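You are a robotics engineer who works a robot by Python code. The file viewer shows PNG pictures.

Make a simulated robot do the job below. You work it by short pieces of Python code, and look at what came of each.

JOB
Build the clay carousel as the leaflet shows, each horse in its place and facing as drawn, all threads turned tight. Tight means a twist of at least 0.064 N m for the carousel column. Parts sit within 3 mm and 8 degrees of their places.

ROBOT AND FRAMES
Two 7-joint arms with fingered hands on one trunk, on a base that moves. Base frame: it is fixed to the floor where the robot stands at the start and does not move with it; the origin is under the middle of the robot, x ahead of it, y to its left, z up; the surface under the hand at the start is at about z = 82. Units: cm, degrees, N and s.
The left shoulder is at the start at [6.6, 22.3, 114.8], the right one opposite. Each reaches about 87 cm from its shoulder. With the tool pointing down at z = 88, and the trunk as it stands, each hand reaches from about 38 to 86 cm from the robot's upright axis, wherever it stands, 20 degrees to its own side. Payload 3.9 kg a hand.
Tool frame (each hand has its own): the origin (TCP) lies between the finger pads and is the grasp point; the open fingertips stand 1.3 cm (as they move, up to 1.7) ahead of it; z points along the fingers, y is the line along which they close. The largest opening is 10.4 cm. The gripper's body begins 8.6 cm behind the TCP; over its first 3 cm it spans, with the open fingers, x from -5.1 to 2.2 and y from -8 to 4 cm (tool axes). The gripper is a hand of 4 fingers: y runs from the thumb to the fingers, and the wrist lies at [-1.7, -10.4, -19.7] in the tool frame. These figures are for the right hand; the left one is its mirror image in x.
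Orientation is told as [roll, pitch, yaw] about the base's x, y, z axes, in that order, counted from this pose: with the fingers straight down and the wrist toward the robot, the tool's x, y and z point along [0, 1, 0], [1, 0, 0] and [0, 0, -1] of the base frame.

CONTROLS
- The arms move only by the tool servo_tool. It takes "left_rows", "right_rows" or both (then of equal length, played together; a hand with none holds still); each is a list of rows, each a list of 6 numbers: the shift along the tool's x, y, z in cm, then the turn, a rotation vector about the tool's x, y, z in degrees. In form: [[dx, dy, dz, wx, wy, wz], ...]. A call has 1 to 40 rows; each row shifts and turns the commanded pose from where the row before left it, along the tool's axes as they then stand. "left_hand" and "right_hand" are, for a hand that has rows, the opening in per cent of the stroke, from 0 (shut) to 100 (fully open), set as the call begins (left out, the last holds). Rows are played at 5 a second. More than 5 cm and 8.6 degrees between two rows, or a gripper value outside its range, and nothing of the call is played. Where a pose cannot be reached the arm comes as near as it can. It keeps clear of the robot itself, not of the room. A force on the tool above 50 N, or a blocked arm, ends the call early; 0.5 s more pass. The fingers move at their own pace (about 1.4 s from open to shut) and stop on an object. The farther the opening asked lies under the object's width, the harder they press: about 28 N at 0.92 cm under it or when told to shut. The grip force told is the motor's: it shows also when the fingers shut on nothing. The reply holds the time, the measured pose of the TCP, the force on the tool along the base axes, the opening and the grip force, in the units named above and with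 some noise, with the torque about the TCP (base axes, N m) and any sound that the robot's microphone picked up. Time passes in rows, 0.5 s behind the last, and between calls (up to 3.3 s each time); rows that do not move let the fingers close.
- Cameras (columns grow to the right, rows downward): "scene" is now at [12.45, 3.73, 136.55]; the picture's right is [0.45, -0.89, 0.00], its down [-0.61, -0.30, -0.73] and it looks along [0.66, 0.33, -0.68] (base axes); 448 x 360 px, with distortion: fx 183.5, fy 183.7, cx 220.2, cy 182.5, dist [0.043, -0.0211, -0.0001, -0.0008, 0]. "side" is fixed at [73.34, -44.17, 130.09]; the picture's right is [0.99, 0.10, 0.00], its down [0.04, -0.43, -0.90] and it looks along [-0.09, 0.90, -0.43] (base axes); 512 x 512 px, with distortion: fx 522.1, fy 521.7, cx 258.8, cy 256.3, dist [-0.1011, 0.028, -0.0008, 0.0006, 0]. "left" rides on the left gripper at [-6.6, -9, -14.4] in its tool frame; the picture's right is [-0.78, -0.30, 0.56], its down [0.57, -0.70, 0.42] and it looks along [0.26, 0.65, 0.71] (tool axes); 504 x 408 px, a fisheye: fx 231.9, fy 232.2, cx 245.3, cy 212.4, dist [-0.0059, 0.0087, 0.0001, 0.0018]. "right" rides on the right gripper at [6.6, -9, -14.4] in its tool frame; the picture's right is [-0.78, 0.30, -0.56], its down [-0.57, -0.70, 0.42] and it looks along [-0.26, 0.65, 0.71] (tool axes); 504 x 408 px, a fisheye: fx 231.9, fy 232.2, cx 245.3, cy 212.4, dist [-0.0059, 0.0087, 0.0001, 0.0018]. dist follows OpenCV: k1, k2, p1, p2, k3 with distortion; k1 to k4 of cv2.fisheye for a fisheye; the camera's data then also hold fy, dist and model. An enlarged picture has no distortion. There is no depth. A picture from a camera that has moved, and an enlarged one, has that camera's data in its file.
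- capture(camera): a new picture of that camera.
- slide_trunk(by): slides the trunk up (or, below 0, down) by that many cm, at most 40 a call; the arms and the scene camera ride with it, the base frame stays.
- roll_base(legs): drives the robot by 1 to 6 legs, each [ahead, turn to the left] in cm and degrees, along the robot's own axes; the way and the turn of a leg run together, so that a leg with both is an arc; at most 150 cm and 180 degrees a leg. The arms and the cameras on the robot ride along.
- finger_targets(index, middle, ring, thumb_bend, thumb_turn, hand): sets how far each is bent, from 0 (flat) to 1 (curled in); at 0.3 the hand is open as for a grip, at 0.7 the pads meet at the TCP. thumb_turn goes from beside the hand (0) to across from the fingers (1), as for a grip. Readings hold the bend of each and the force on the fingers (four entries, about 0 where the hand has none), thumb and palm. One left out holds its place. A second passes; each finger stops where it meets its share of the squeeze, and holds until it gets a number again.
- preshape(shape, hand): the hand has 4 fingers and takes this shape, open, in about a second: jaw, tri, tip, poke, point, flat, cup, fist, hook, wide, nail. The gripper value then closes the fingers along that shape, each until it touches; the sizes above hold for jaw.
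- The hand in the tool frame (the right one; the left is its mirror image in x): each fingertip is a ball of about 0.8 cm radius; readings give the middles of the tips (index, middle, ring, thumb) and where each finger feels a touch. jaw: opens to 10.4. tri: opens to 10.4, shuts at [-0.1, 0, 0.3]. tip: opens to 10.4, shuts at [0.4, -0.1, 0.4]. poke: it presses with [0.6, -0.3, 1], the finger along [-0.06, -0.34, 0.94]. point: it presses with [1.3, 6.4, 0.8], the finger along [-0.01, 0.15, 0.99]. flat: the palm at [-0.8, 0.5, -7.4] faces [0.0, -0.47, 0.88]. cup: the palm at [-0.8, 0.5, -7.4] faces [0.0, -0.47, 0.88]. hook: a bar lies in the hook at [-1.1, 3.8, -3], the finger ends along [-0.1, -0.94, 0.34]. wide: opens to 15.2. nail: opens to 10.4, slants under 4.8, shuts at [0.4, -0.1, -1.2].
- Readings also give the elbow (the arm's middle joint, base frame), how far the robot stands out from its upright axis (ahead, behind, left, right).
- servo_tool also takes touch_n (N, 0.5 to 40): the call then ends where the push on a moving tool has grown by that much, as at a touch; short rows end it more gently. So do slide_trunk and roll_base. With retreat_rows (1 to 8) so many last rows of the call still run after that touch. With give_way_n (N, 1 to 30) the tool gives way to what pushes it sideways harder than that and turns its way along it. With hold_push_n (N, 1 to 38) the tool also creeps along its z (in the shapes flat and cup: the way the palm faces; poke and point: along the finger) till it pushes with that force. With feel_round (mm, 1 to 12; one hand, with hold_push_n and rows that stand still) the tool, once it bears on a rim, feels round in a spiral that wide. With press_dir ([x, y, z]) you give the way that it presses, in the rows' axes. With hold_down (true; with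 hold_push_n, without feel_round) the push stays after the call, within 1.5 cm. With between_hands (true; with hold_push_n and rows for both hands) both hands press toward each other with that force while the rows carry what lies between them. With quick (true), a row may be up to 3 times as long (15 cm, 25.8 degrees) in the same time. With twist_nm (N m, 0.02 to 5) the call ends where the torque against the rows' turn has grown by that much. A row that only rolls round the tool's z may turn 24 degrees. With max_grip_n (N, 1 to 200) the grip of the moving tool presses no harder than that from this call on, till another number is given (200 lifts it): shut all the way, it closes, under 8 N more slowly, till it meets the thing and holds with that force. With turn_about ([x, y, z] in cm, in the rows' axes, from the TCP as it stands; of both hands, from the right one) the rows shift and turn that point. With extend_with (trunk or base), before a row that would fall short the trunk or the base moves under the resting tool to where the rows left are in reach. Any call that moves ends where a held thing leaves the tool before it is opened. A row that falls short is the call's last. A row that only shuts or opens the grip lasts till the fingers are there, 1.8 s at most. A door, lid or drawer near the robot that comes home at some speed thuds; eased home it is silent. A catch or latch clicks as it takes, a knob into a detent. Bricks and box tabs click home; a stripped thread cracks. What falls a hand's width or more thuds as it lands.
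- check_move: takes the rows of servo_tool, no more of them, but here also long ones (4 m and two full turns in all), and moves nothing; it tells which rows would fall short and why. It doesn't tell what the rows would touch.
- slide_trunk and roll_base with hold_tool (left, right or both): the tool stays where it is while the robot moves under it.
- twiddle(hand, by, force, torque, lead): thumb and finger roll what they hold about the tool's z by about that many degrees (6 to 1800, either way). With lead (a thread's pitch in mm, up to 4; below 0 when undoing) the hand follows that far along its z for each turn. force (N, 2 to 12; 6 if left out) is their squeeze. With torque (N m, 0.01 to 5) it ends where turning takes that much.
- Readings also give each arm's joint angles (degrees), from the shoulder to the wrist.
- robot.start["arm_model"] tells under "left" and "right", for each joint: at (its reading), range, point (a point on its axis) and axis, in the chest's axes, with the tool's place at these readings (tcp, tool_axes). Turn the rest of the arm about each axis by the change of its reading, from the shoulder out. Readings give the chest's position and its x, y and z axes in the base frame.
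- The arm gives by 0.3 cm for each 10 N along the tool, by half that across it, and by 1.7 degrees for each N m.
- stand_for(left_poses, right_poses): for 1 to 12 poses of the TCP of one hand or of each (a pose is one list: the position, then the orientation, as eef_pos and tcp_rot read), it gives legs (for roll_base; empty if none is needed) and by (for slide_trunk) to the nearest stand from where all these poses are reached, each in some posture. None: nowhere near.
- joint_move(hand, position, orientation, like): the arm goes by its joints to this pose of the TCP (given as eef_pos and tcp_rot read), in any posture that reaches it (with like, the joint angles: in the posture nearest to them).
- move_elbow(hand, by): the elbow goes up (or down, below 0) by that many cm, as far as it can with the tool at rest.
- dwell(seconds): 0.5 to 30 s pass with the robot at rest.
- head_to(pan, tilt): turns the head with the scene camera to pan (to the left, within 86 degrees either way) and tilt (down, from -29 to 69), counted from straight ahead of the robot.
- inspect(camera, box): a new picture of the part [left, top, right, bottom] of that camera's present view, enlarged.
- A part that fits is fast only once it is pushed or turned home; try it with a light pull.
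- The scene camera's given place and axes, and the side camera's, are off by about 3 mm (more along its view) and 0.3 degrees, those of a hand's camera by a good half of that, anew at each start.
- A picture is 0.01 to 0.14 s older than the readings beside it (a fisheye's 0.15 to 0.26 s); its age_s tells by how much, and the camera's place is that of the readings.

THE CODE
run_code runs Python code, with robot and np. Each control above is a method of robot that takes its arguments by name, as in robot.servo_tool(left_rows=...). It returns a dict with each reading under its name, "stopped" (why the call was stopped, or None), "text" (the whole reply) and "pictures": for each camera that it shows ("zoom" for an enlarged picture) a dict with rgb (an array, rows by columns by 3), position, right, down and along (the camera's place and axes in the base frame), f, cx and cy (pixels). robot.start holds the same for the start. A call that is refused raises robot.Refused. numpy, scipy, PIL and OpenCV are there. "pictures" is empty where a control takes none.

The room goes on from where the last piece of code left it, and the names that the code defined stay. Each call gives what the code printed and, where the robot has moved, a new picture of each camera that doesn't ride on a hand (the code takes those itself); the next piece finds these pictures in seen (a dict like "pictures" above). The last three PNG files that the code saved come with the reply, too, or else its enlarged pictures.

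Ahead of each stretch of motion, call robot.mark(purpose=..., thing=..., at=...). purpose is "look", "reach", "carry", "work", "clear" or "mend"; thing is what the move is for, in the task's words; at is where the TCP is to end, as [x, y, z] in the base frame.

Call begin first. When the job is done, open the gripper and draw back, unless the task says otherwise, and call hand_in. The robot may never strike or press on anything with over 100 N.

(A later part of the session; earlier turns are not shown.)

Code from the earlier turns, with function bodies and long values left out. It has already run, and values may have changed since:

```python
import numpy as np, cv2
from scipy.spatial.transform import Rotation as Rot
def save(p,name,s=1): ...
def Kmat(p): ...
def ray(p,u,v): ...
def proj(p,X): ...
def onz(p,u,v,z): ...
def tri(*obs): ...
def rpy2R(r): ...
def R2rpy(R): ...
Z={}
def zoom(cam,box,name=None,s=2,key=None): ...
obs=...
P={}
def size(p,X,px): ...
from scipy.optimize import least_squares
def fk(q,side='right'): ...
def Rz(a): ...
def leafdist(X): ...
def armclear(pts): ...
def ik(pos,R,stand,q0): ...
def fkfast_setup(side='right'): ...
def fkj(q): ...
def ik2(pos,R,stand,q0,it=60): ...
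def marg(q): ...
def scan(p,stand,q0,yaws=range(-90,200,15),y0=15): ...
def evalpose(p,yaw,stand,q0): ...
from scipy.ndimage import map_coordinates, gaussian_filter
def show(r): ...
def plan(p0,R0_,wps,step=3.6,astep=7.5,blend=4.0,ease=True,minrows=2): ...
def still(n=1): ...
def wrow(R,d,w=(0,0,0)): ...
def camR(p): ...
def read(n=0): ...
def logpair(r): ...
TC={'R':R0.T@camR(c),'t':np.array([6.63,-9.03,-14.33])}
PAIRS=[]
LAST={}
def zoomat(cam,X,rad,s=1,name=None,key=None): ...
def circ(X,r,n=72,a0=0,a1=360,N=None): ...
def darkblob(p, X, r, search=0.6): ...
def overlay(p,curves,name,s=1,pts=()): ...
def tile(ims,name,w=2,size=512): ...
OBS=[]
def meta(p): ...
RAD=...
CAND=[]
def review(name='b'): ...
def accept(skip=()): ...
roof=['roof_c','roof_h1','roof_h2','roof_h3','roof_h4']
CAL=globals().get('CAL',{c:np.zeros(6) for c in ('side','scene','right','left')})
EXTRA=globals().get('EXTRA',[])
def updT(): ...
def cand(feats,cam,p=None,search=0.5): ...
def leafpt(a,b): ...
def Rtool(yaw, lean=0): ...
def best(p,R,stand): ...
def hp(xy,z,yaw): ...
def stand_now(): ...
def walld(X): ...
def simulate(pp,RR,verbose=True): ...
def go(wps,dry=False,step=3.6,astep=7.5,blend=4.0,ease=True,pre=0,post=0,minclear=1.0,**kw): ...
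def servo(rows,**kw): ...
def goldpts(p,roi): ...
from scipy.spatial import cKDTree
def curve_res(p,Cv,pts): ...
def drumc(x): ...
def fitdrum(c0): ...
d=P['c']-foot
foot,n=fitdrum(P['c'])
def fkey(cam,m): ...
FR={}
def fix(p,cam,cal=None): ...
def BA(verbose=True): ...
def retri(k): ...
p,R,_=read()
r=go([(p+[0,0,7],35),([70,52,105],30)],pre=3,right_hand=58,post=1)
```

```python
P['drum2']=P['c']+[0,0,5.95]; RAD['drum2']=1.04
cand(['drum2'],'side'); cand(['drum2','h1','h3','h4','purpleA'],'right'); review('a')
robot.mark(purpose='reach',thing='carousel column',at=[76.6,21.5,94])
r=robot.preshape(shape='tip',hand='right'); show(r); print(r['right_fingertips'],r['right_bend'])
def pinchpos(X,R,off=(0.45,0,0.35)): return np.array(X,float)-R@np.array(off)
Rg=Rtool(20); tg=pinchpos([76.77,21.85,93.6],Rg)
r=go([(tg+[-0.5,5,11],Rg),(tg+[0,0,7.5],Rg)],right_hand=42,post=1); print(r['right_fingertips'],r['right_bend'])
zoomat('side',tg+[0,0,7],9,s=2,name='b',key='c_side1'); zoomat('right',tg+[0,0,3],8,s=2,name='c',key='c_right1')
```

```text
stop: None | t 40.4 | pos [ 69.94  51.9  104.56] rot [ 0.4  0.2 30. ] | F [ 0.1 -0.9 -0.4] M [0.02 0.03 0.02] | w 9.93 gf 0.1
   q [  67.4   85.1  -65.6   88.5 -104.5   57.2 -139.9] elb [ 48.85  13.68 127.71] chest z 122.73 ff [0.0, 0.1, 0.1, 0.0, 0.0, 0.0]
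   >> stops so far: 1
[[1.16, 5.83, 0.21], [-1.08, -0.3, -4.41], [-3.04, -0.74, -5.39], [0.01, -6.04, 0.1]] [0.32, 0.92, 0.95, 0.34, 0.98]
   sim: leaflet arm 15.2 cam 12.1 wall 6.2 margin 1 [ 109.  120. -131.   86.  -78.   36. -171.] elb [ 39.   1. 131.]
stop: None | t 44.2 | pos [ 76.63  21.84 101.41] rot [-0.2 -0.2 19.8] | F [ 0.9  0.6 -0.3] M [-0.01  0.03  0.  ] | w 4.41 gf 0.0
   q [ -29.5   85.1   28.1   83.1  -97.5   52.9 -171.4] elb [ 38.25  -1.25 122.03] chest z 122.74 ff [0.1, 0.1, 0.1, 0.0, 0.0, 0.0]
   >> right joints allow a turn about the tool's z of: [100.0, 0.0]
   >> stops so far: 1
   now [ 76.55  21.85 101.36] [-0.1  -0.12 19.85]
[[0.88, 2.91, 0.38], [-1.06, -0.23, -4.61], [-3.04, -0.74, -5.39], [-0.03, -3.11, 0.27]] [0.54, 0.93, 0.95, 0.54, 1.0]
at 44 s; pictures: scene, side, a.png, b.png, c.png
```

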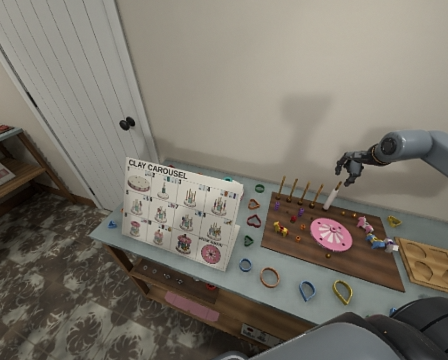

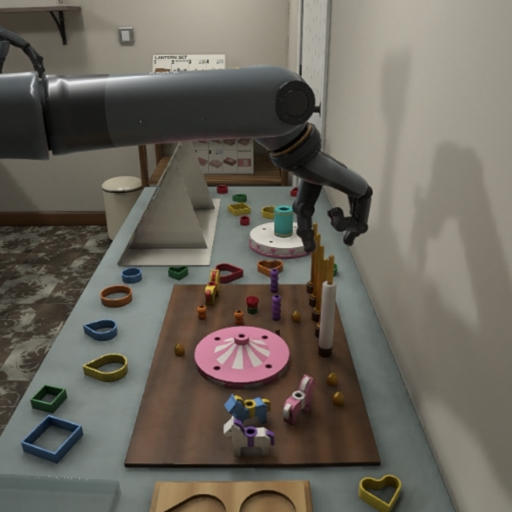

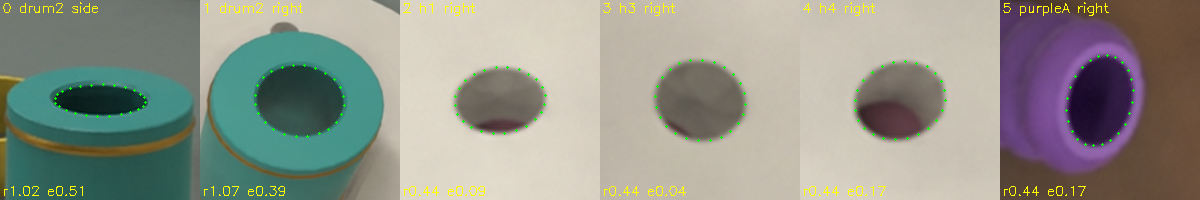

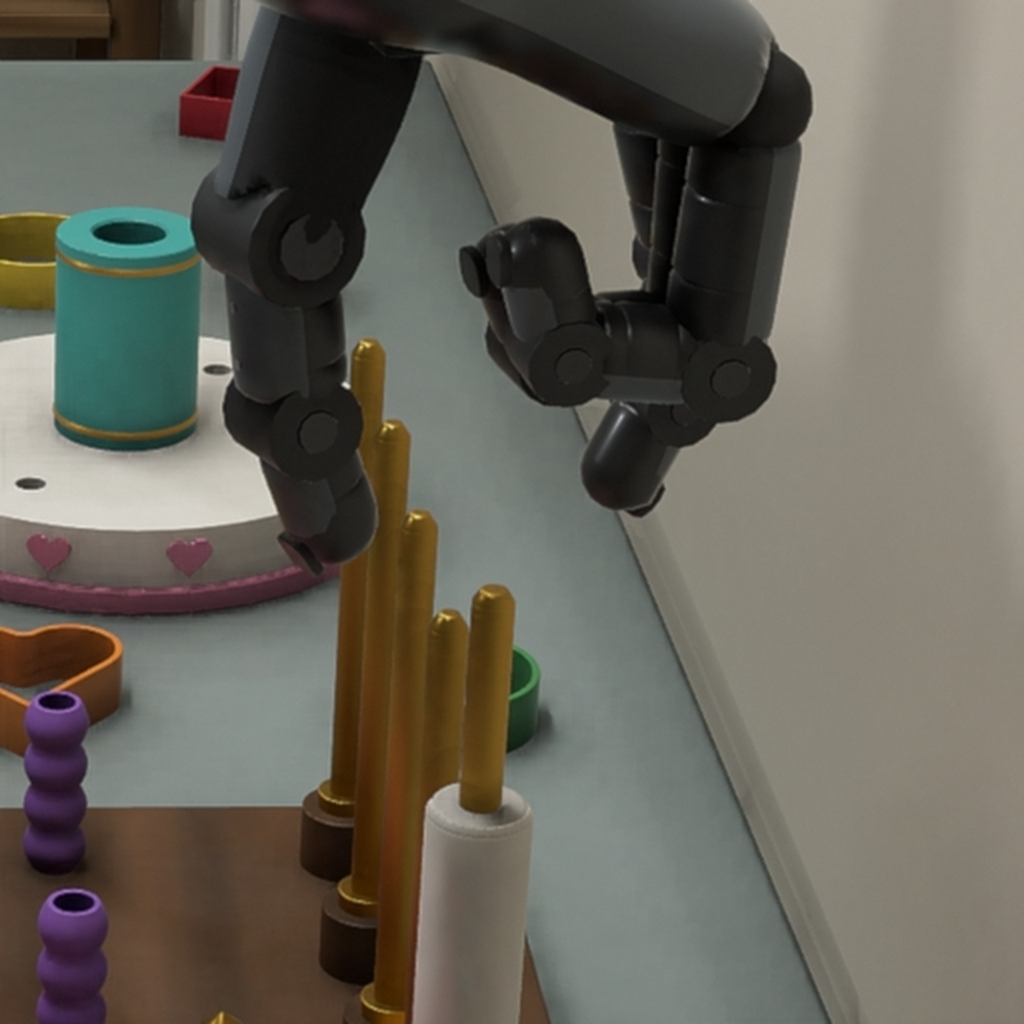

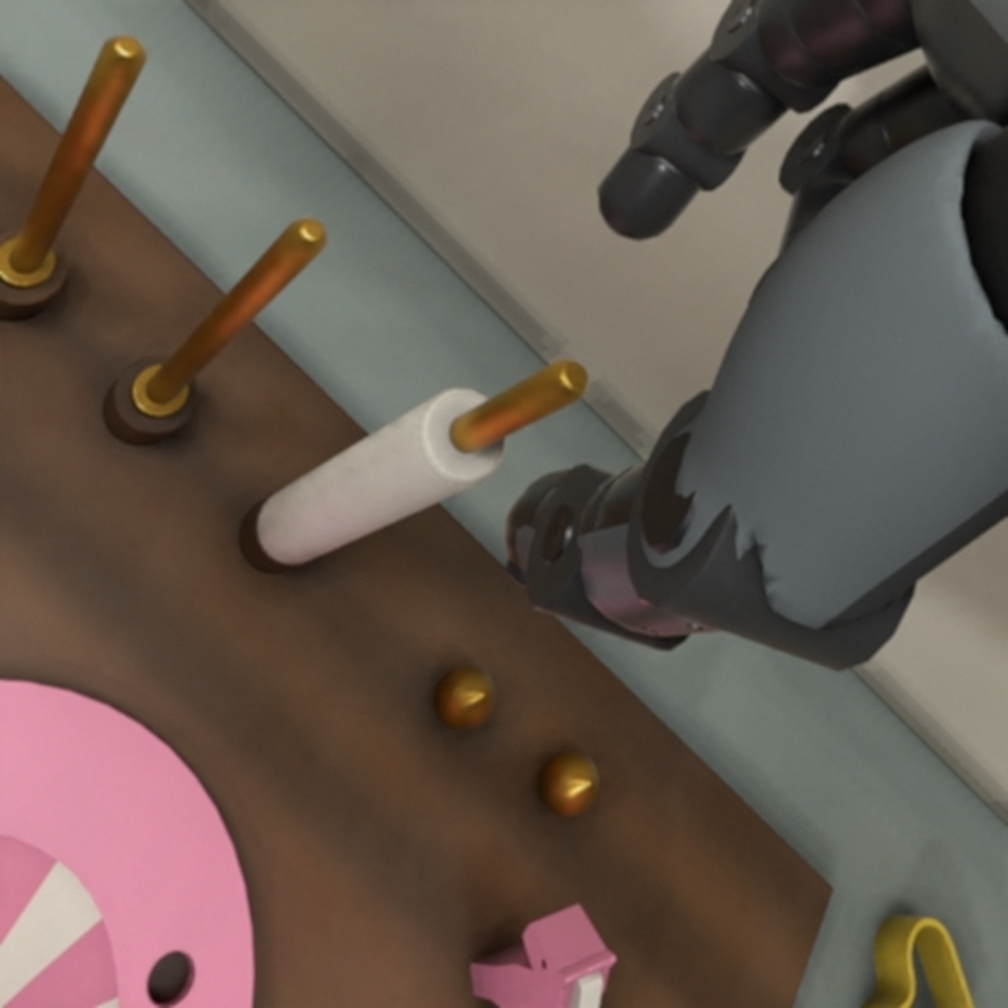

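```python
accept(); cand(['roof_h2','roof_h3','pink','purpleB'],'right'); cand(['pink','blue','white'],'scene'); review('a'); accept(); updT(); BA()
print(P['drum2']-P['c'])
def toolpose(pic):
    # best tool pose for a hand camera picture (frame noise fitted out where known)
    x=FR.get(fkey('right',pic),np.zeros(6)); Rc=camR(pic); Rn=Rc@Rot.from_rotvec(np.radians(x[3:])).as_matrix()
    R=Rn@TC['R'].T; return pic['position']+Rc@x[:3]-R@TC['t'],R
def sphere(p,X,r):
    d=X-p['position']; return circ(X,r,40,N=d)
p,R=toolpose(Z['c_right1']); print(p,R2rpy(R))
tips=[p+R@np.array(t) for t in LAST['r']['right_fingertips']]
ims=[]
for cam,X in (('side',tips[0]),('side',tips[3]),('right',tips[0]),('right',tips[3])):
    q=fix(zoomat(cam,X,2.2),cam); ims.append(overlay(q,[sphere(q,t,0.8) for t in tips],None))
tile(ims,'b')
print(tri((fix(Z['c_side1'],'side'),482,803),(fix(Z['c_right1'],'right'),470,432)))
```

```text
side [-0.09  0.16  0.57  0.06  0.16 -0.06] +- [0.14 0.15 0.17 0.05 0.07 0.07]
scene [ 0.32  0.05 -0.51 -0.03  0.08 -0.1 ] +- [0.09 0.14 0.14 0.07 0.07 0.06]
right [-0.02 -0.02 -0.29  0.06  0.04 -0.14] +- [0.11 0.1  0.14 0.09 0.09 0.07]
rms 0.008 worst [('h4', 'scene', 0.027), ('h1', 'scene', 0.022), ('pink', 'scene', 0.018), ('h3', 'scene', 0.017)]
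[-0.05 -0.03  5.94]
[ 76.62  21.71 101.43] [-0.24 -0.12 19.82]
(array([76.83, 21.87, 94.81]), [0.02, 0.02])
at 44 s; pictures: a.png, b.png
```

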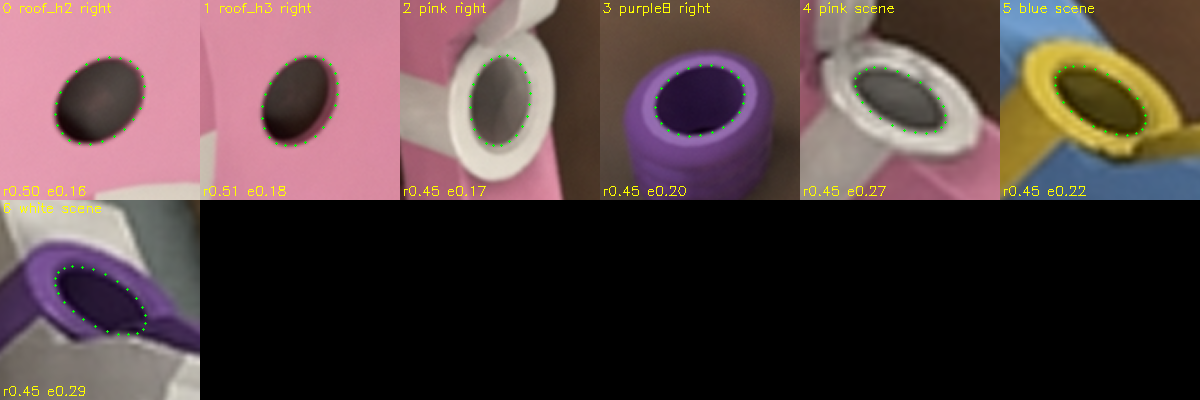

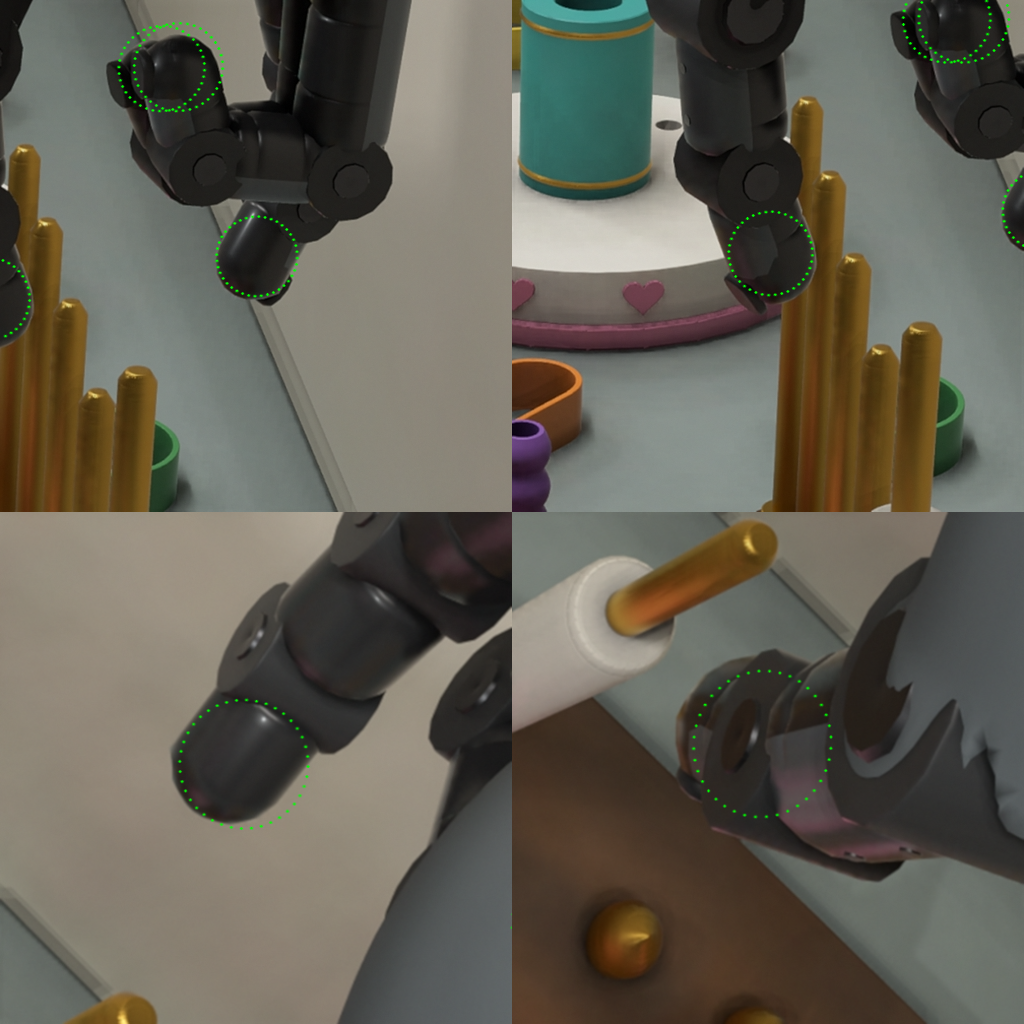

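```python
def camvec(Xt,x):
    v0=TC['R'].T@(np.array(Xt)-TC['t']); return Rot.from_rotvec(np.radians(x[3:])).as_matrix().T@(v0-x[:3])
_Xt=np.array([0.88,2.91,0.38]); _v=camvec(_Xt,CAL['right']); _d=_v/np.linalg.norm(_v)
_m=_v+np.array([-0.13,0,0]); _m/=np.linalg.norm(_m)
def _ex(X,C,_m=_m,_Xt=_Xt):
    v=camvec(_Xt,C[2]); return (v-_m*(v@_m))/0.04
EXTRA.append(_ex); BA()
X,e=tri((fix(Z['c_side1'],'side'),482,803),(fix(Z['c_right1'],'right'),470,432)); print(X,e,retri('colshoulder')); P['colsh']=X
def pose_now():
    p,R,c=read(); r=LAST['r']
    if fkey('right',c) in FR: p,R=toolpose(c); w=0.75
    else: w=0.5
    R2=rpy2R(r['right_tcp_rot']); p2=np.array(r['right_eef_pos'])
    if np.linalg.norm(p2-p)>0.6: return p,R
    return w*p+(1-w)*p2, Rot.from_matrix([R,R2]).mean([w,1-w]).as_matrix()
def go(wps,dry=False,step=3.6,astep=7.5,blend=4.0,ease=True,pre=0,post=0,minclear=1.0,**kw):
    p,R=pose_now()
    rows,pp,RR=plan(p,R,wps,step,astep,blend,ease)
    rows=still(pre)+rows+still(post)
    c=robot.check_move(right_rows=rows[:40]); t=c['text']; cl=simulate(pp,RR)
    if dry: print(len(rows),'rows;',t.split('\n')[0]); return rows,pp,RR
    if 'every row is in reach' not in t: print('CHECK:',t); raise RuntimeError('unreachable')
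    assert cl>minclear,'too close'
    assert len(rows)<=40,len(rows)
    return servo(rows,**kw)
def servo(rows,**kw):
    r=robot.servo_tool(right_rows=rows,**kw); show(r); logpair(r); LAST['r']=r
    p,R=pose_now(); print('   now',p,R2rpy(R))
    return r
Rg=Rtool(3); tg=pinchpos([X[0],X[1],93.6],Rg,(0.42,-0.05,0.35)); print(tg)
robot.mark(purpose='reach',thing='carousel column',at=list(map(float,tg)))
r=go([(tg+[0,0,4],Rtool(10)),(tg,Rg)],step=2,post=1,touch_n=4)
p,R=pose_now()
ims=[]
for cam in ('side','right','scene'):
    q=fix(zoomat(cam,tg+[0,0,2],5),cam); ims.append(overlay(q,[circ(X,1.0)],None))
tile(ims,'a')
```

```text
side [-0.1   0.12  0.45  0.07  0.19 -0.06] +- [0.12 0.13 0.13 0.05 0.06 0.07]
scene [ 0.36 -0.   -0.58 -0.01  0.1  -0.09] +- [0.09 0.11 0.12 0.07 0.06 0.06]
right [ 0.09 -0.03 -0.33  0.06  0.06 -0.13] +- [0.05 0.05 0.14 0.08 0.08 0.07]
rms 0.008 worst [('h4', 'scene', 0.027), ('h1', 'scene', 0.021), ('pink', 'scene', 0.018), ('h3', 'scene', 0.017)]
[76.87 21.81 94.89] [0.02, 0.02] (array([76.8 , 21.77, 94.85]), [0.02, 0.02])
[76.94 21.39 93.95]
   sim: leaflet arm 31.4 cam 27.2 wall 6.5 margin 1 [ -21.   83.   15.   85. -116.   52. -144.] elb [ 39.  -1. 120.]
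stop: None | t 47.7 | pos [77.09 21.33 94.07] rot [0.3 0.1 3. ] | F [-1.   0.5 -0.6] M [-0.02  0.    0.  ] | w 4.41 gf 0.1
   q [ -23.    87.6   11.9   83.8 -111.4   48.4 -142.4] elb [ 39.42  -0.48 121.78] chest z 122.74 ff [0.1, 0.0, 0.0, 0.1, 0.0, 0.0]
   >> right joints allow a turn about the tool's z of: [140.0, -10.0]
   >> stops so far: 1
   now [77.09 21.28 94.06] [0.28 0.15 2.96]
at 48 s; pictures: scene, side, a.png
```

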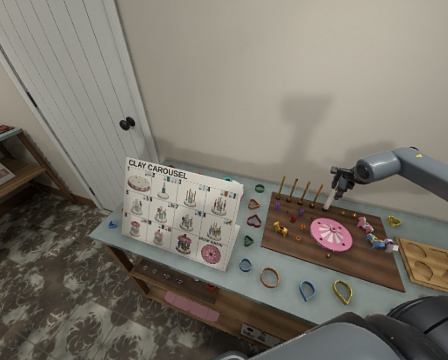

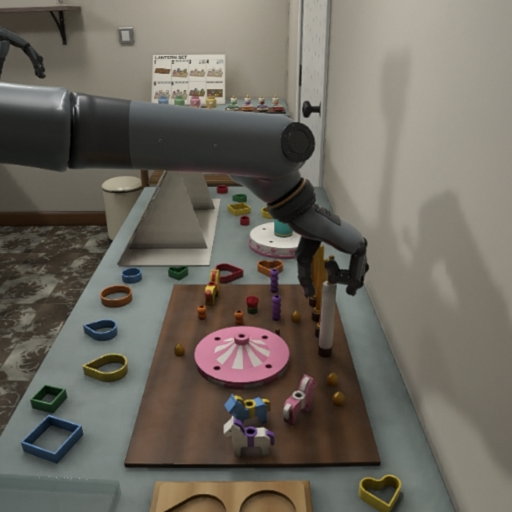

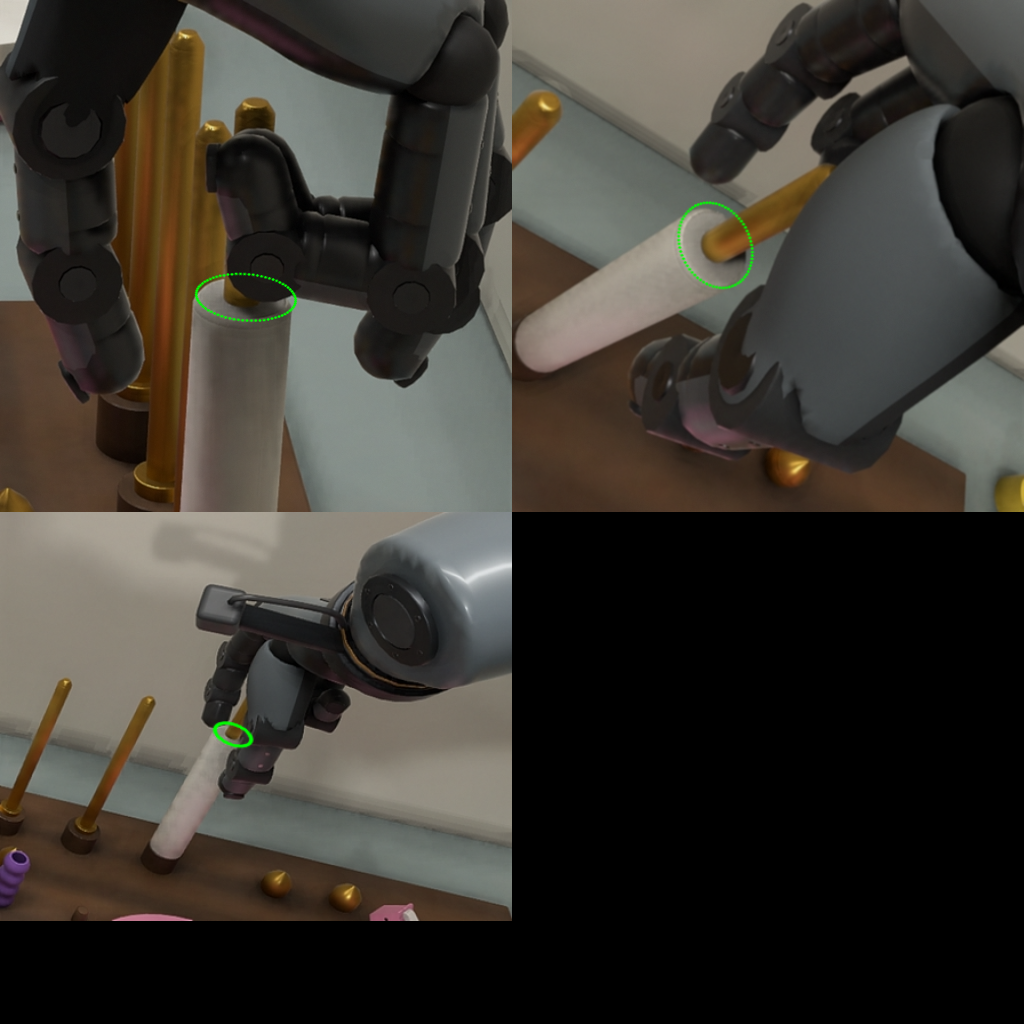

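```python
p,R=pose_now(); d=tg-p; print(d)
r=servo([wrow(R,d)]+still(6),right_hand=0,max_grip_n=12)
print(r['right_fingertips'],r['right_touch'])
ims=[]
for cam in ('side','right','scene'):
    q=fix(zoomat(cam,tg+[0,0,-3],9),cam); ims.append(overlay(q,[circ(X,1.0,24),circ(X-[0,0,10.5],1.0,24)],None))
tile(ims[:2],'a',size=640)
```

```text
[-0.15  0.11 -0.11]
stop: None | t 49.5 | pos [76.89 21.38 93.87] rot [0.3 0.1 3. ] | F [-0.3 -0.5 -0.4] M [-0.04 -0.02  0.  ] | w 1.86 gf 12.0
   q [ -23.1   87.6   11.9   84.2 -111.6   48.4 -141.9] elb [ 39.42  -0.48 121.78] chest z 122.74 ff [6.8, 0.1, 0.0, 0.0, 6.7, 0.0]
   >> right joints allow a turn about the tool's z of: [140.0, -10.0]
   >> stops so far: 1
   now [76.86 21.33 93.92] [0.3  0.18 2.98]
[[0.78, 1.52, 0.34], [-1.09, -0.33, -4.73], [-3.02, -0.74, -5.57], [-0.09, -1.49, 0.21]] [[0.59, 1.0, 0.37], None, None, [0.07, -0.86, 0.18]]
at 49 s; pictures: scene, side, a.png
```

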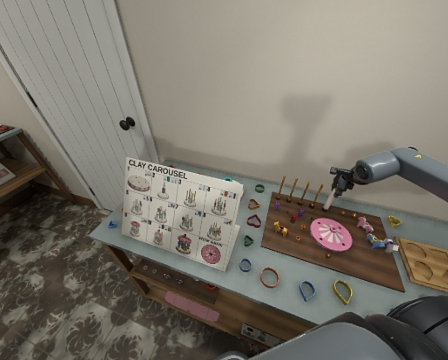

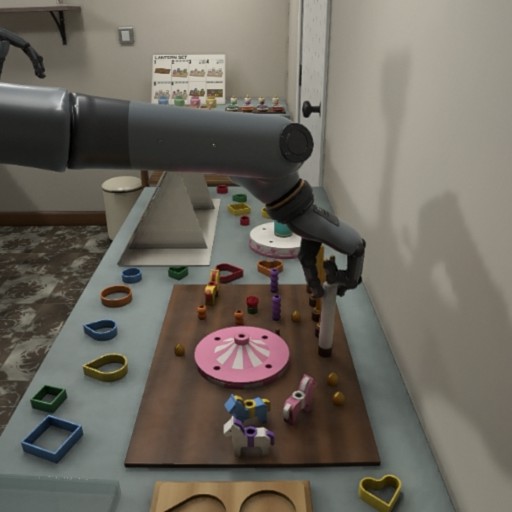

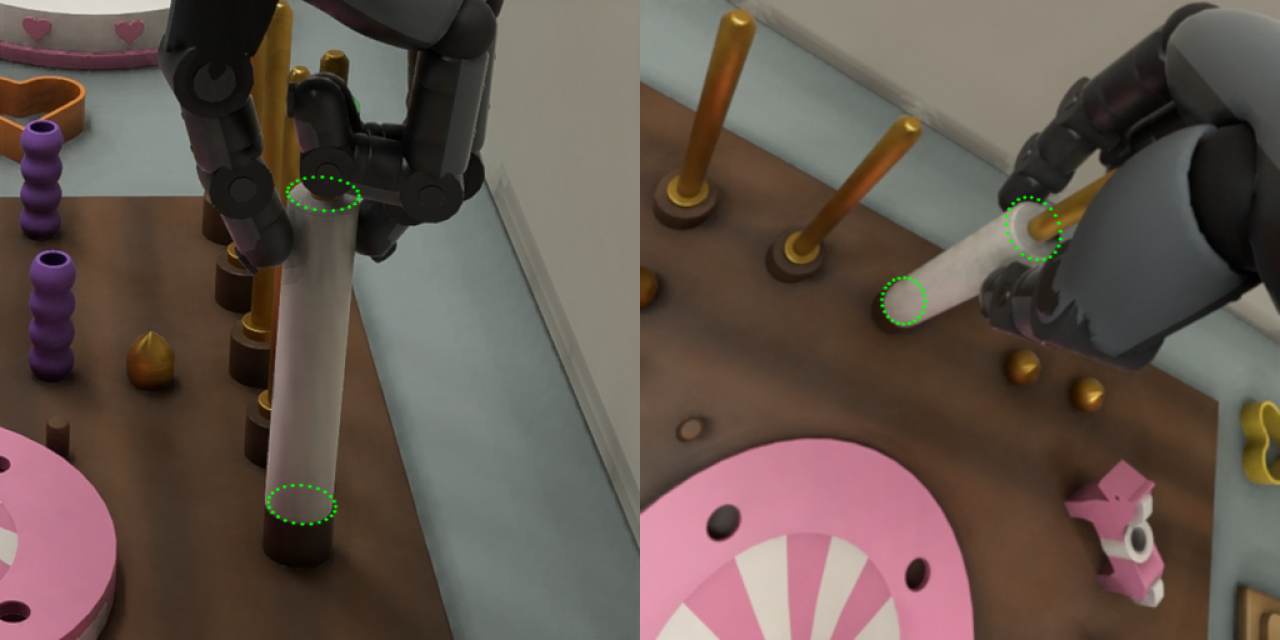

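```python
p,R=pose_now()
robot.mark(purpose='carry',thing='carousel column',at=[68,63.3,102.5])
r=go([(p+[0,0,5],R)],step=1.3,post=1)
print(r['right_fingertips'],r['right_touch'])
p,R=pose_now()
zoomat('side',p+[0,0,-4],9,s=2,name='a',key='c_side2'); zoomat('scene',p+[0,0,-4],9,s=2,name='b',key='c_scene2')
_=go([([71,23,104],5),([68.3,45,104.5],20),([68,63.3,103],35)],dry=True)
```

```text
sim: leaflet arm 31.6 cam 27.3 wall 6.6 margin 28 [ -30.   90.   23.   86. -108.   53. -144.] elb [ 39.  -1. 124.]
stop: None | t 51.1 | pos [76.97 21.37 99.06] rot [0.5 0.2 2.9] | F [-0.3  0.3  0.3] M [ 0.   -0.01 -0.01] | w 1.85 gf 12.1
   q [ -29.3   90.    22.6   85.1 -107.7   53.  -144.4] elb [ 38.95  -0.75 123.89] chest z 122.74 ff [10.3, 0.1, 0.0, 0.0, 10.2, 0.0]
   >> right joints allow a turn about the tool's z of: [140.0, -10.0]
   >> stops so far: 1
   now [77.02 21.36 99.08] [0.4  0.23 2.93]
[[0.83, 1.38, 0.36], [-1.08, -0.2, -5.72], [-3.04, -0.5, -6.45], [-0.09, -1.49, 0.21]] [[0.52, 1.01, 0.34], None, None, [0.16, -0.87, 0.18]]
   sim: leaflet arm 12.7 cam 10.2 wall 6.4 margin 1 [ -65.  146.   48.   67.  -67.   34. -145.] elb [ 45.  21. 136.]
16 rows; every row is in reach
at 51 s; pictures: scene, side, a.png, b.png
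```

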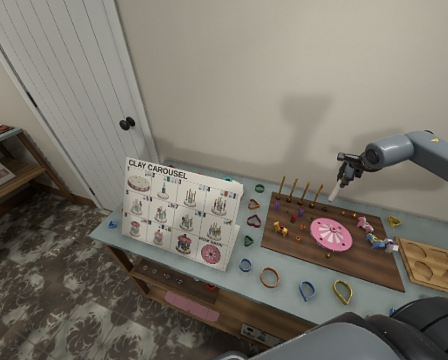

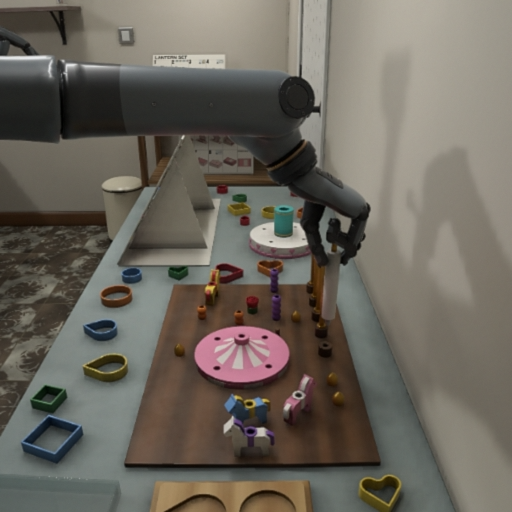

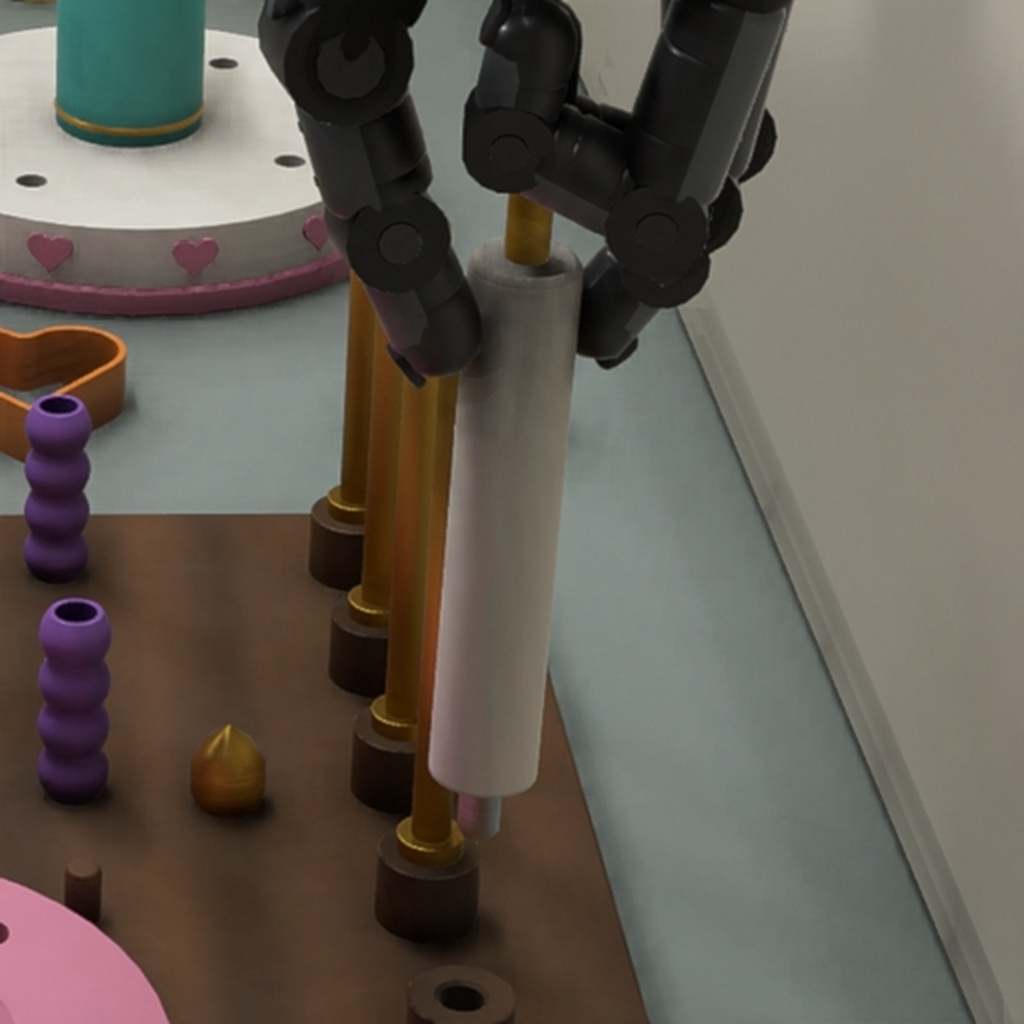

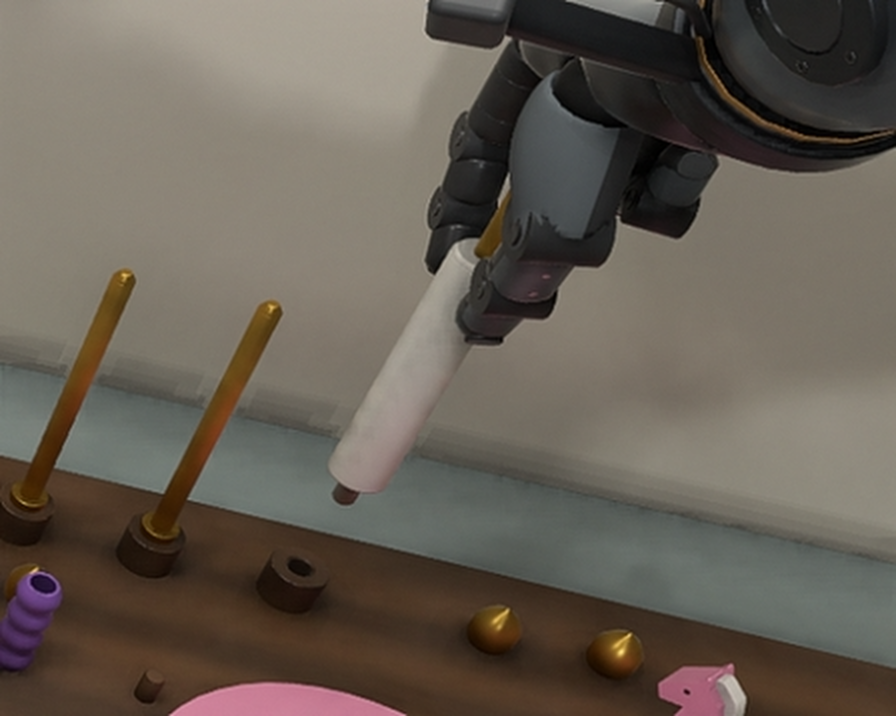

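```python
open('/workdir/h8.py','w').write('''
from scipy.spatial import cKDTree
def nvec(x): n=np.array([x[3],x[4],1.]); return n/np.linalg.norm(n)
def cloud(prof,na=72):
    pr=[]
    for (z0,r0),(z1,r1) in zip(prof[:-1],prof[1:]):
        m=max(1,int(np.hypot(z1-z0,r1-r0)/0.08)); pr+=[(z0+(z1-z0)*k/m,r0+(r1-r0)*k/m) for k in range(m)]
    pr=np.array(pr+[prof[-1]]); a=np.arange(na)*2*np.pi/na
    return np.stack([pr[:,1,None]*np.cos(a),pr[:,1,None]*np.sin(a),pr[:,0,None]+0*a],2)
def place(L,x):
    n=nvec(x); Rm=Rot.from_rotvec(np.cross([0,0,1.],n)).as_matrix()
    if len(x)>5: Rm=Rm@Rz(x[5])
    return L@Rm.T+x[:3]
COL={'white':lambda h,s,v:(s<70)&(v>75),'gold':lambda h,s,v:(h>5)&(h<35)&(s>90),'any':lambda h,s,v:(s>70)|(v>90),
 'purple':lambda h,s,v:(h>120)&(h<160)&(s>60),'orange':lambda h,s,v:(h<22)&(s>130),'teal':lambda h,s,v:(h>70)&(h<100)&(s>70),
 'pink':lambda h,s,v:(h>150)&(s>50)&(v>40),'rose':lambda h,s,v:(s>90)&((h>165)|(h<6)|((h>40)&(h<85))),
 'blue':lambda h,s,v:(h>95)&(h<118)&(s>70),'yellow':lambda h,s,v:(h>18)&(h<36)&(s>120)}
def outline(p,L,x,hulls=None):
    W=place(L.reshape(-1,3),x); uv=proj(p,W); Hh,Ww=p['rgb'].shape[:2]; S=2; pad=40
    m=np.zeros(((Hh+2*pad)*S,(Ww+2*pad)*S),np.uint8); U=((uv+pad+.5)*S-.5)
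    if hulls is None:
        U=U.reshape(L.shape[0],-1,2)
        for i in range(len(U)-1): cv2.fillConvexPoly(m,np.round(cv2.convexHull(U[i:i+2].reshape(-1,2).astype(np.float32))[:,0]*16).astype(np.int32),1,8,4)
    else:
        for idx in hulls: cv2.fillConvexPoly(m,np.round(cv2.convexHull(U[idx].astype(np.float32))[:,0]*16).astype(np.int32),1,8,4)
    cs=cv2.findContours(m,cv2.RETR_EXTERNAL,cv2.CHAIN_APPROX_NONE)[0]
    if not cs: return np.zeros((0,2)),np.zeros((0,2)),np.zeros((0,3))
    c=max(cs,key=len)[:,0].astype(float)
    from scipy.ndimage import gaussian_filter1d as g1
    t=g1(c,5,axis=0,order=1,mode='wrap'); c=g1(c,1.5,axis=0,mode='wrap'); nn=np.stack([-t[:,1],t[:,0]],1); nn/=np.linalg.norm(nn,axis=1)[:,None]+1e-9
    ins=map_coordinates(m,[c[:,1]+3*nn[:,1],c[:,0]+3*nn[:,0]],order=0).mean()
    if ins>.5: nn=-nn
    c=(c+.5)/S-.5-pad; k=max(2,len(c)//260); c=c[::k]; nn=nn[::k]
    ok=(c[:,0]>3)&(c[:,0]<Ww-4)&(c[:,1]>3)&(c[:,1]<Hh-4); c=c[ok]; nn=nn[ok]
    if not len(c): return c,nn,np.zeros((0,3))
    return c,nn,L.reshape(-1,3)[cKDTree(uv).query(c)[1]]
def fitbody(pics,prof,x0,col='any',zr=None,ws=(0.3,0.15,0.08,0.05),prior=(1,1,1,.1,.1),name=None,L=None,hulls=None,size=512):
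    L=cloud(prof) if L is None else L; x=np.array(x0,float); prior=np.array(prior,float); x0=x.copy()
    labs=[gaussian_filter(cv2.cvtColor(p['rgb'],cv2.COLOR_RGB2LAB).astype(float),(0.8,0.8,0))*[1,1.5,1.5] for p in pics]
    hsvs=[cv2.cvtColor(p['rgb'],cv2.COLOR_RGB2HSV).astype(int) for p in pics]
    for w in ws:
        D=[]
        for ip,(p,lab,hsv) in enumerate(zip(pics,labs,hsvs)):
            c,nn,Lp=outline(p,L,x,hulls)
            if not len(c): D.append(None); continue
            W=place(Lp,x); sc=((W-p['position'])@p['along'])/p['f']
            wp=max(2.5,w/sc.mean()); ts=np.arange(-wp-1,wp+1.01,0.25)
            Q=c[:,None]+nn[:,None]*ts[None,:,None]
            pr=np.stack([map_coordinates(lab[...,k],[Q[...,1],Q[...,0]],order=1,mode='nearest') for k in range(3)],2)
            g=np.linalg.norm(pr[:,8:]-pr[:,:-8],axis=2); tm=ts[4:-4]
            Qi=np.round(c[:,None]+nn[:,None]*(tm[None,:,None]-2.5)).astype(int); Qo=np.round(c[:,None]+nn[:,None]*(tm[None,:,None]+2.5)).astype(int)
            get=lambda Q:hsv[np.clip(Q[...,1],0,hsv.shape[0]-1),np.clip(Q[...,0],0,hsv.shape[1]-1)]
            hi=get(Qi); ho=get(Qo); okc=COL[col](hi[...,0],hi[...,1],hi[...,2])
            hand=(ho[...,1]<60)&(ho[...,2]<62)
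            gs=g*okc*np.exp(-.5*(tm/(1.2*wp))**2); k=gs.argmax(1); ii=np.arange(len(c))
            ok=(gs[ii,k]>7)&(k>0)&(k<len(tm)-1)&~hand[ii,k]
            if zr is not None:
                z_=zr[ip] if isinstance(zr,list) else zr
                if z_ is not None: ok&=(Lp[:,2]>=z_[0])&(Lp[:,2]<=z_[1])
            D.append((p,c[ok],nn[ok],Lp[ok],tm[k][ok],sc[ok],proj(p,W[ok]) if ok.any() else None,c))
        D=[d for d in D if d is not None]; E=[d for d in D if len(d[1])>2]
        def res(y):
            return np.concatenate([(((proj(p,place(Lp,y[:len(x)]))-uv0)*nn).sum(1)-t)*sc/0.02+y[len(x)+i]/0.02 for i,(p,c,nn,Lp,t,sc,uv0,_) in enumerate(E)]+[3*(y[:len(x)]-x0)/prior,y[len(x):]/0.01])
        s=least_squares(res,np.r_[x,np.zeros(len(E))],loss='cauchy',f_scale=max(1,w/0.08)); x=s.x[:len(x)]
    sd=np.sqrt(np.diag(np.linalg.inv(s.jac.T@s.jac)))[:len(x)]*3
    print('   fit',x[:3],'tilt',np.degrees(x[3:5]),x[5:],'sd',sd[:3],np.degrees(sd[3:5]),'n',[len(d[1]) for d in D],'grow',s.x[len(x):],'med',np.round(np.median(np.abs(s.fun))*0.02,3))
    if name:
        ims=[]
        for p,c,nn,Lp,t,sc,uv0,_ in D:
            im=cv2.resize(p['rgb'],None,fx=2,fy=2,interpolation=cv2.INTER_CUBIC)
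            for u,v in outline(p,L,x,hulls)[0][::2]: cv2.circle(im,(int((u*2+.5)*16),int((v*2+.5)*16)),16,(0,255,0),-1,cv2.LINE_AA,4)
            for u,v in (c+nn*t[:,None])[::2]: cv2.circle(im,(int((u*2+.5)*16),int((v*2+.5)*16)),16,(255,0,0),-1,cv2.LINE_AA,4)
            ims.append(im)
        tile(ims,name,w=len(ims),size=size)
    return x
def views(X,rad,cams=('side','right')): return [fix(zoomat(c,X,rad),c) for c in cams]
''')
exec(open('/workdir/h8.py').read())
print(tri((fix(Z['c_side2'],'side'),479,828),(fix(Z['c_scene2'],'scene'),343,496)),tri((fix(Z['c_side2'],'side'),484,777),(fix(Z['c_scene2'],'scene'),357,474)))
COLP=[(-1.2,.33),(-1.15,.38),(0,.38),(0,.9),(.1,1.0),(10.4,1.0),(10.5,.9),(10.5,.37)]
cand(['roof_h2','roof_h3','pink','purpleB'],'right'); review('b'); accept(); BA(False)
p,R=pose_now()
x=fitbody(views(p+[0,0,-4],7,('side','scene','right')),COLP,[76.95,21.8,89.5,0,0],'white',name='a',size=480)
print('tool',p,R2rpy(R),'foot in tool',R.T@(x[:3]-p),'axis',R.T@nvec(x))
```

```text
(array([76.94, 21.75, 88.21]), [0.02, 0.02]) (array([76.97, 21.7 , 89.36]), [0.03, 0.03])
rms 0.008 worst [('h4', 'scene', 0.026), ('h1', 'scene', 0.021), ('pink', 'scene', 0.018), ('orangeB', 'scene', 0.017)]
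   fit [76.95 21.69 89.41] tilt [ 0.73 -0.34] [] sd [0.01 0.01 0.02] [0.12 0.12] n [226, 169, 200] grow [-0.    0.01  0.  ] med 0.012
tool [76.95 21.35 99.02] [0.37 0.32 2.94] foot in tool [0.28 0.07 9.61] axis [ 0.    0.01 -1.  ]
at 51 s; pictures: b.png, a.png
```

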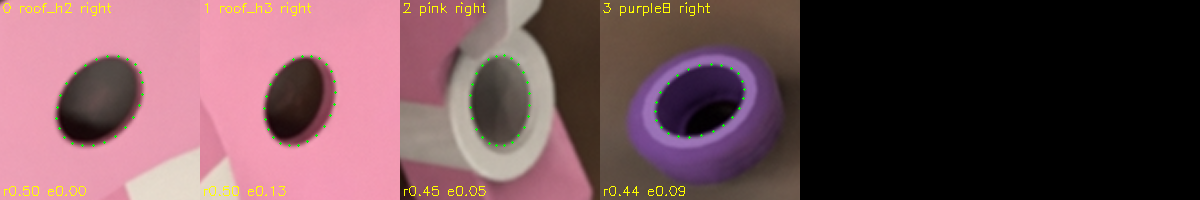

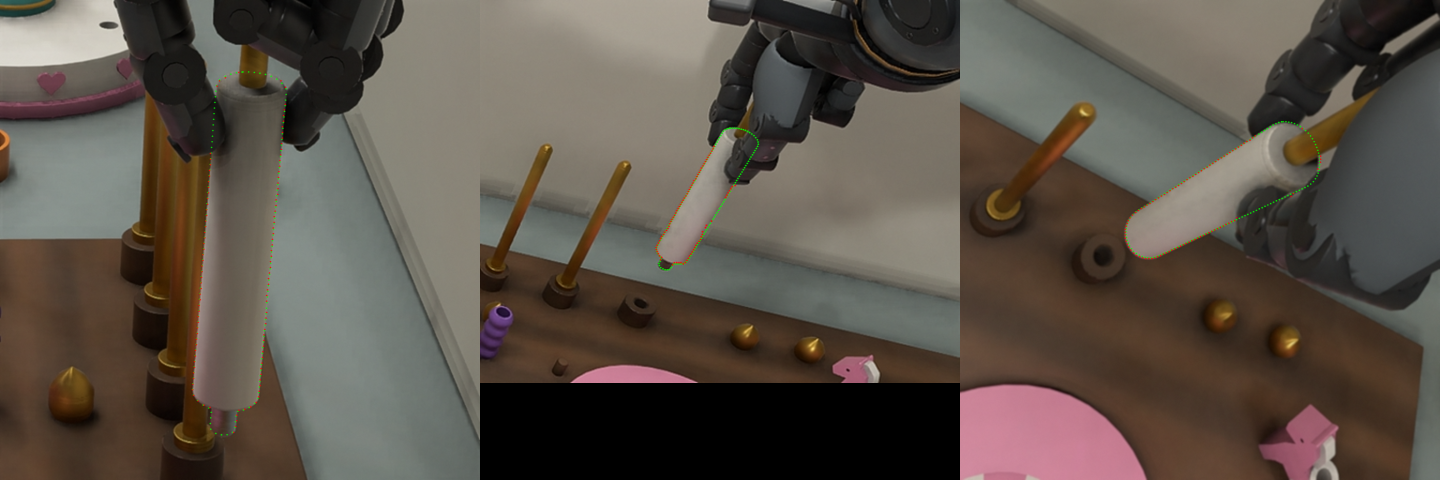

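```python
HELD={}
def sethold(x):
    p,R=pose_now(); HELD['t']=R.T@(x[:3]-p); HELD['n']=R.T@nvec(x); print('   held at',HELD['t'],'axis',HELD['n'].round(3).tolist())
def holdpose(X,Rnom):
    Rt=Rot.from_rotvec(np.cross(Rnom@HELD['n'],[0,0,1.])).as_matrix()@Rnom
    return np.array(X,float)-Rt@HELD['t'],Rt
def heldguess():
    p,R=pose_now(); n=R@HELD['n']; return np.r_[p+R@HELD['t'],n[0]/n[2],n[1]/n[2]]
sethold(x); print(P['c'],P['drum2'])
tp,Rt=holdpose(P['drum2']+[0,0,2.0],Rtool(35))
_=go([([71,23,104],5),([68.3,45,104.5],20),(tp+[0,0,2],Rt),(tp,Rt),(tp-[0,0,8],Rt)],dry=True)
robot.mark(purpose='carry',thing='carousel column',at=list(map(float,tp)))
r=go([([71,23,104],5),([68.3,45,104.5],20),(tp+[0,-2,2.5],Rt),(tp,Rt)],step=3.2,post=2)
print(r['right_fingertips'],r['right_touch'])
cand(['h1','h2','h4'],'right'); review('b')
```

```text
held at [0.28 0.07 9.61] axis [0.0, 0.007, -1.0]
[68.17 63.71 84.53] [68.11 63.68 90.48]
   sim: leaflet arm 11.2 cam 6.6 wall 6.5 margin 1 [ -65.  146.   38.   69.  -65.   20. -138.] elb [ 45.  20. 136.]
19 rows; every row is in reach
   sim: leaflet arm 12.9 cam 9.6 wall 6.5 margin 1 [ -65.  146.   47.   67.  -67.   32. -144.] elb [ 45.  21. 136.]
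stop: None | t 55.8 | pos [ 68.12  63.27 101.91] rot [-0.5 -0.4 35. ] | F [-0.4  0.7 -0.6] M [-0.02 -0.02  0.  ] | w 1.85 gf 12.3
   q [  49.7   50.2  -26.1   76.7 -136.2   75.1 -150.6] elb [ 49.2   24.61 114.01] chest z 122.69 ff [10.2, 0.0, 0.0, 0.0, 10.2, 0.0]
   >> right joints allow a turn about the tool's z of: [100.0, -20.0]
   >> stops so far: 1
   now [ 68.18  63.35 101.92] [-0.53 -0.48 34.97]
[[0.83, 1.38, 0.36], [-1.08, -0.2, -5.72], [-3.0, -0.44, -6.44], [0.03, -1.51, 0.17]] [[0.62, 0.98, 0.28], None, None, [0.15, -0.86, 0.2]]
at 56 s; pictures: scene, side, b.png
```

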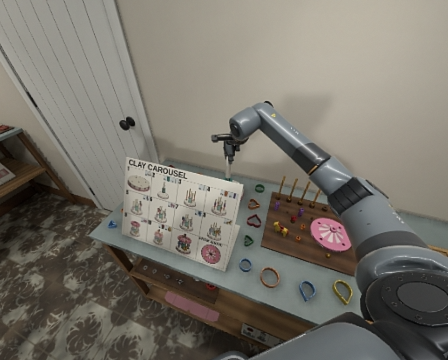

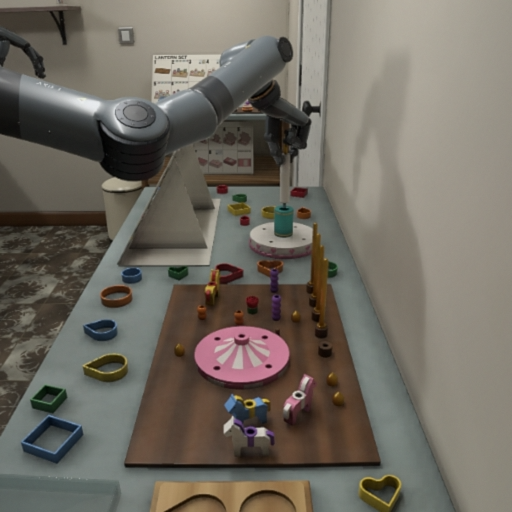

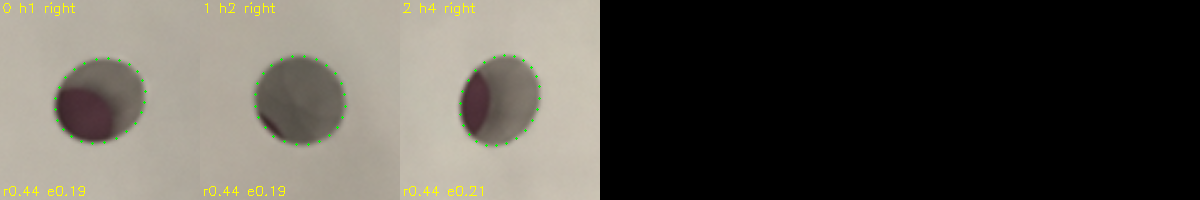

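```python
accept(); BA(False)
x=fitbody(views(P['drum2']+[0,0,5.5],7),COLP,heldguess(),'white',name='a',size=700); sethold(x)
print('foot-drum',x[:3]-P['drum2'],'foot-c',x[:3]-P['c'])
```

```text
rms 0.008 worst [('h4', 'scene', 0.026), ('h1', 'scene', 0.02), ('pink', 'scene', 0.018), ('orangeB', 'scene', 0.017)]
   fit [68.21 63.71 92.19] tilt [-0.19 -0.21] [] sd [0.01 0.01 0.03] [0.12 0.12] n [206, 205] grow [0. 0.] med 0.006
   held at [0.39 0.16 9.69] axis [-0.011, 0.003, -1.0]
foot-drum [0.07 0.01 1.72] foot-c [ 0.02 -0.03  7.67]
at 56 s; pictures: a.png
```

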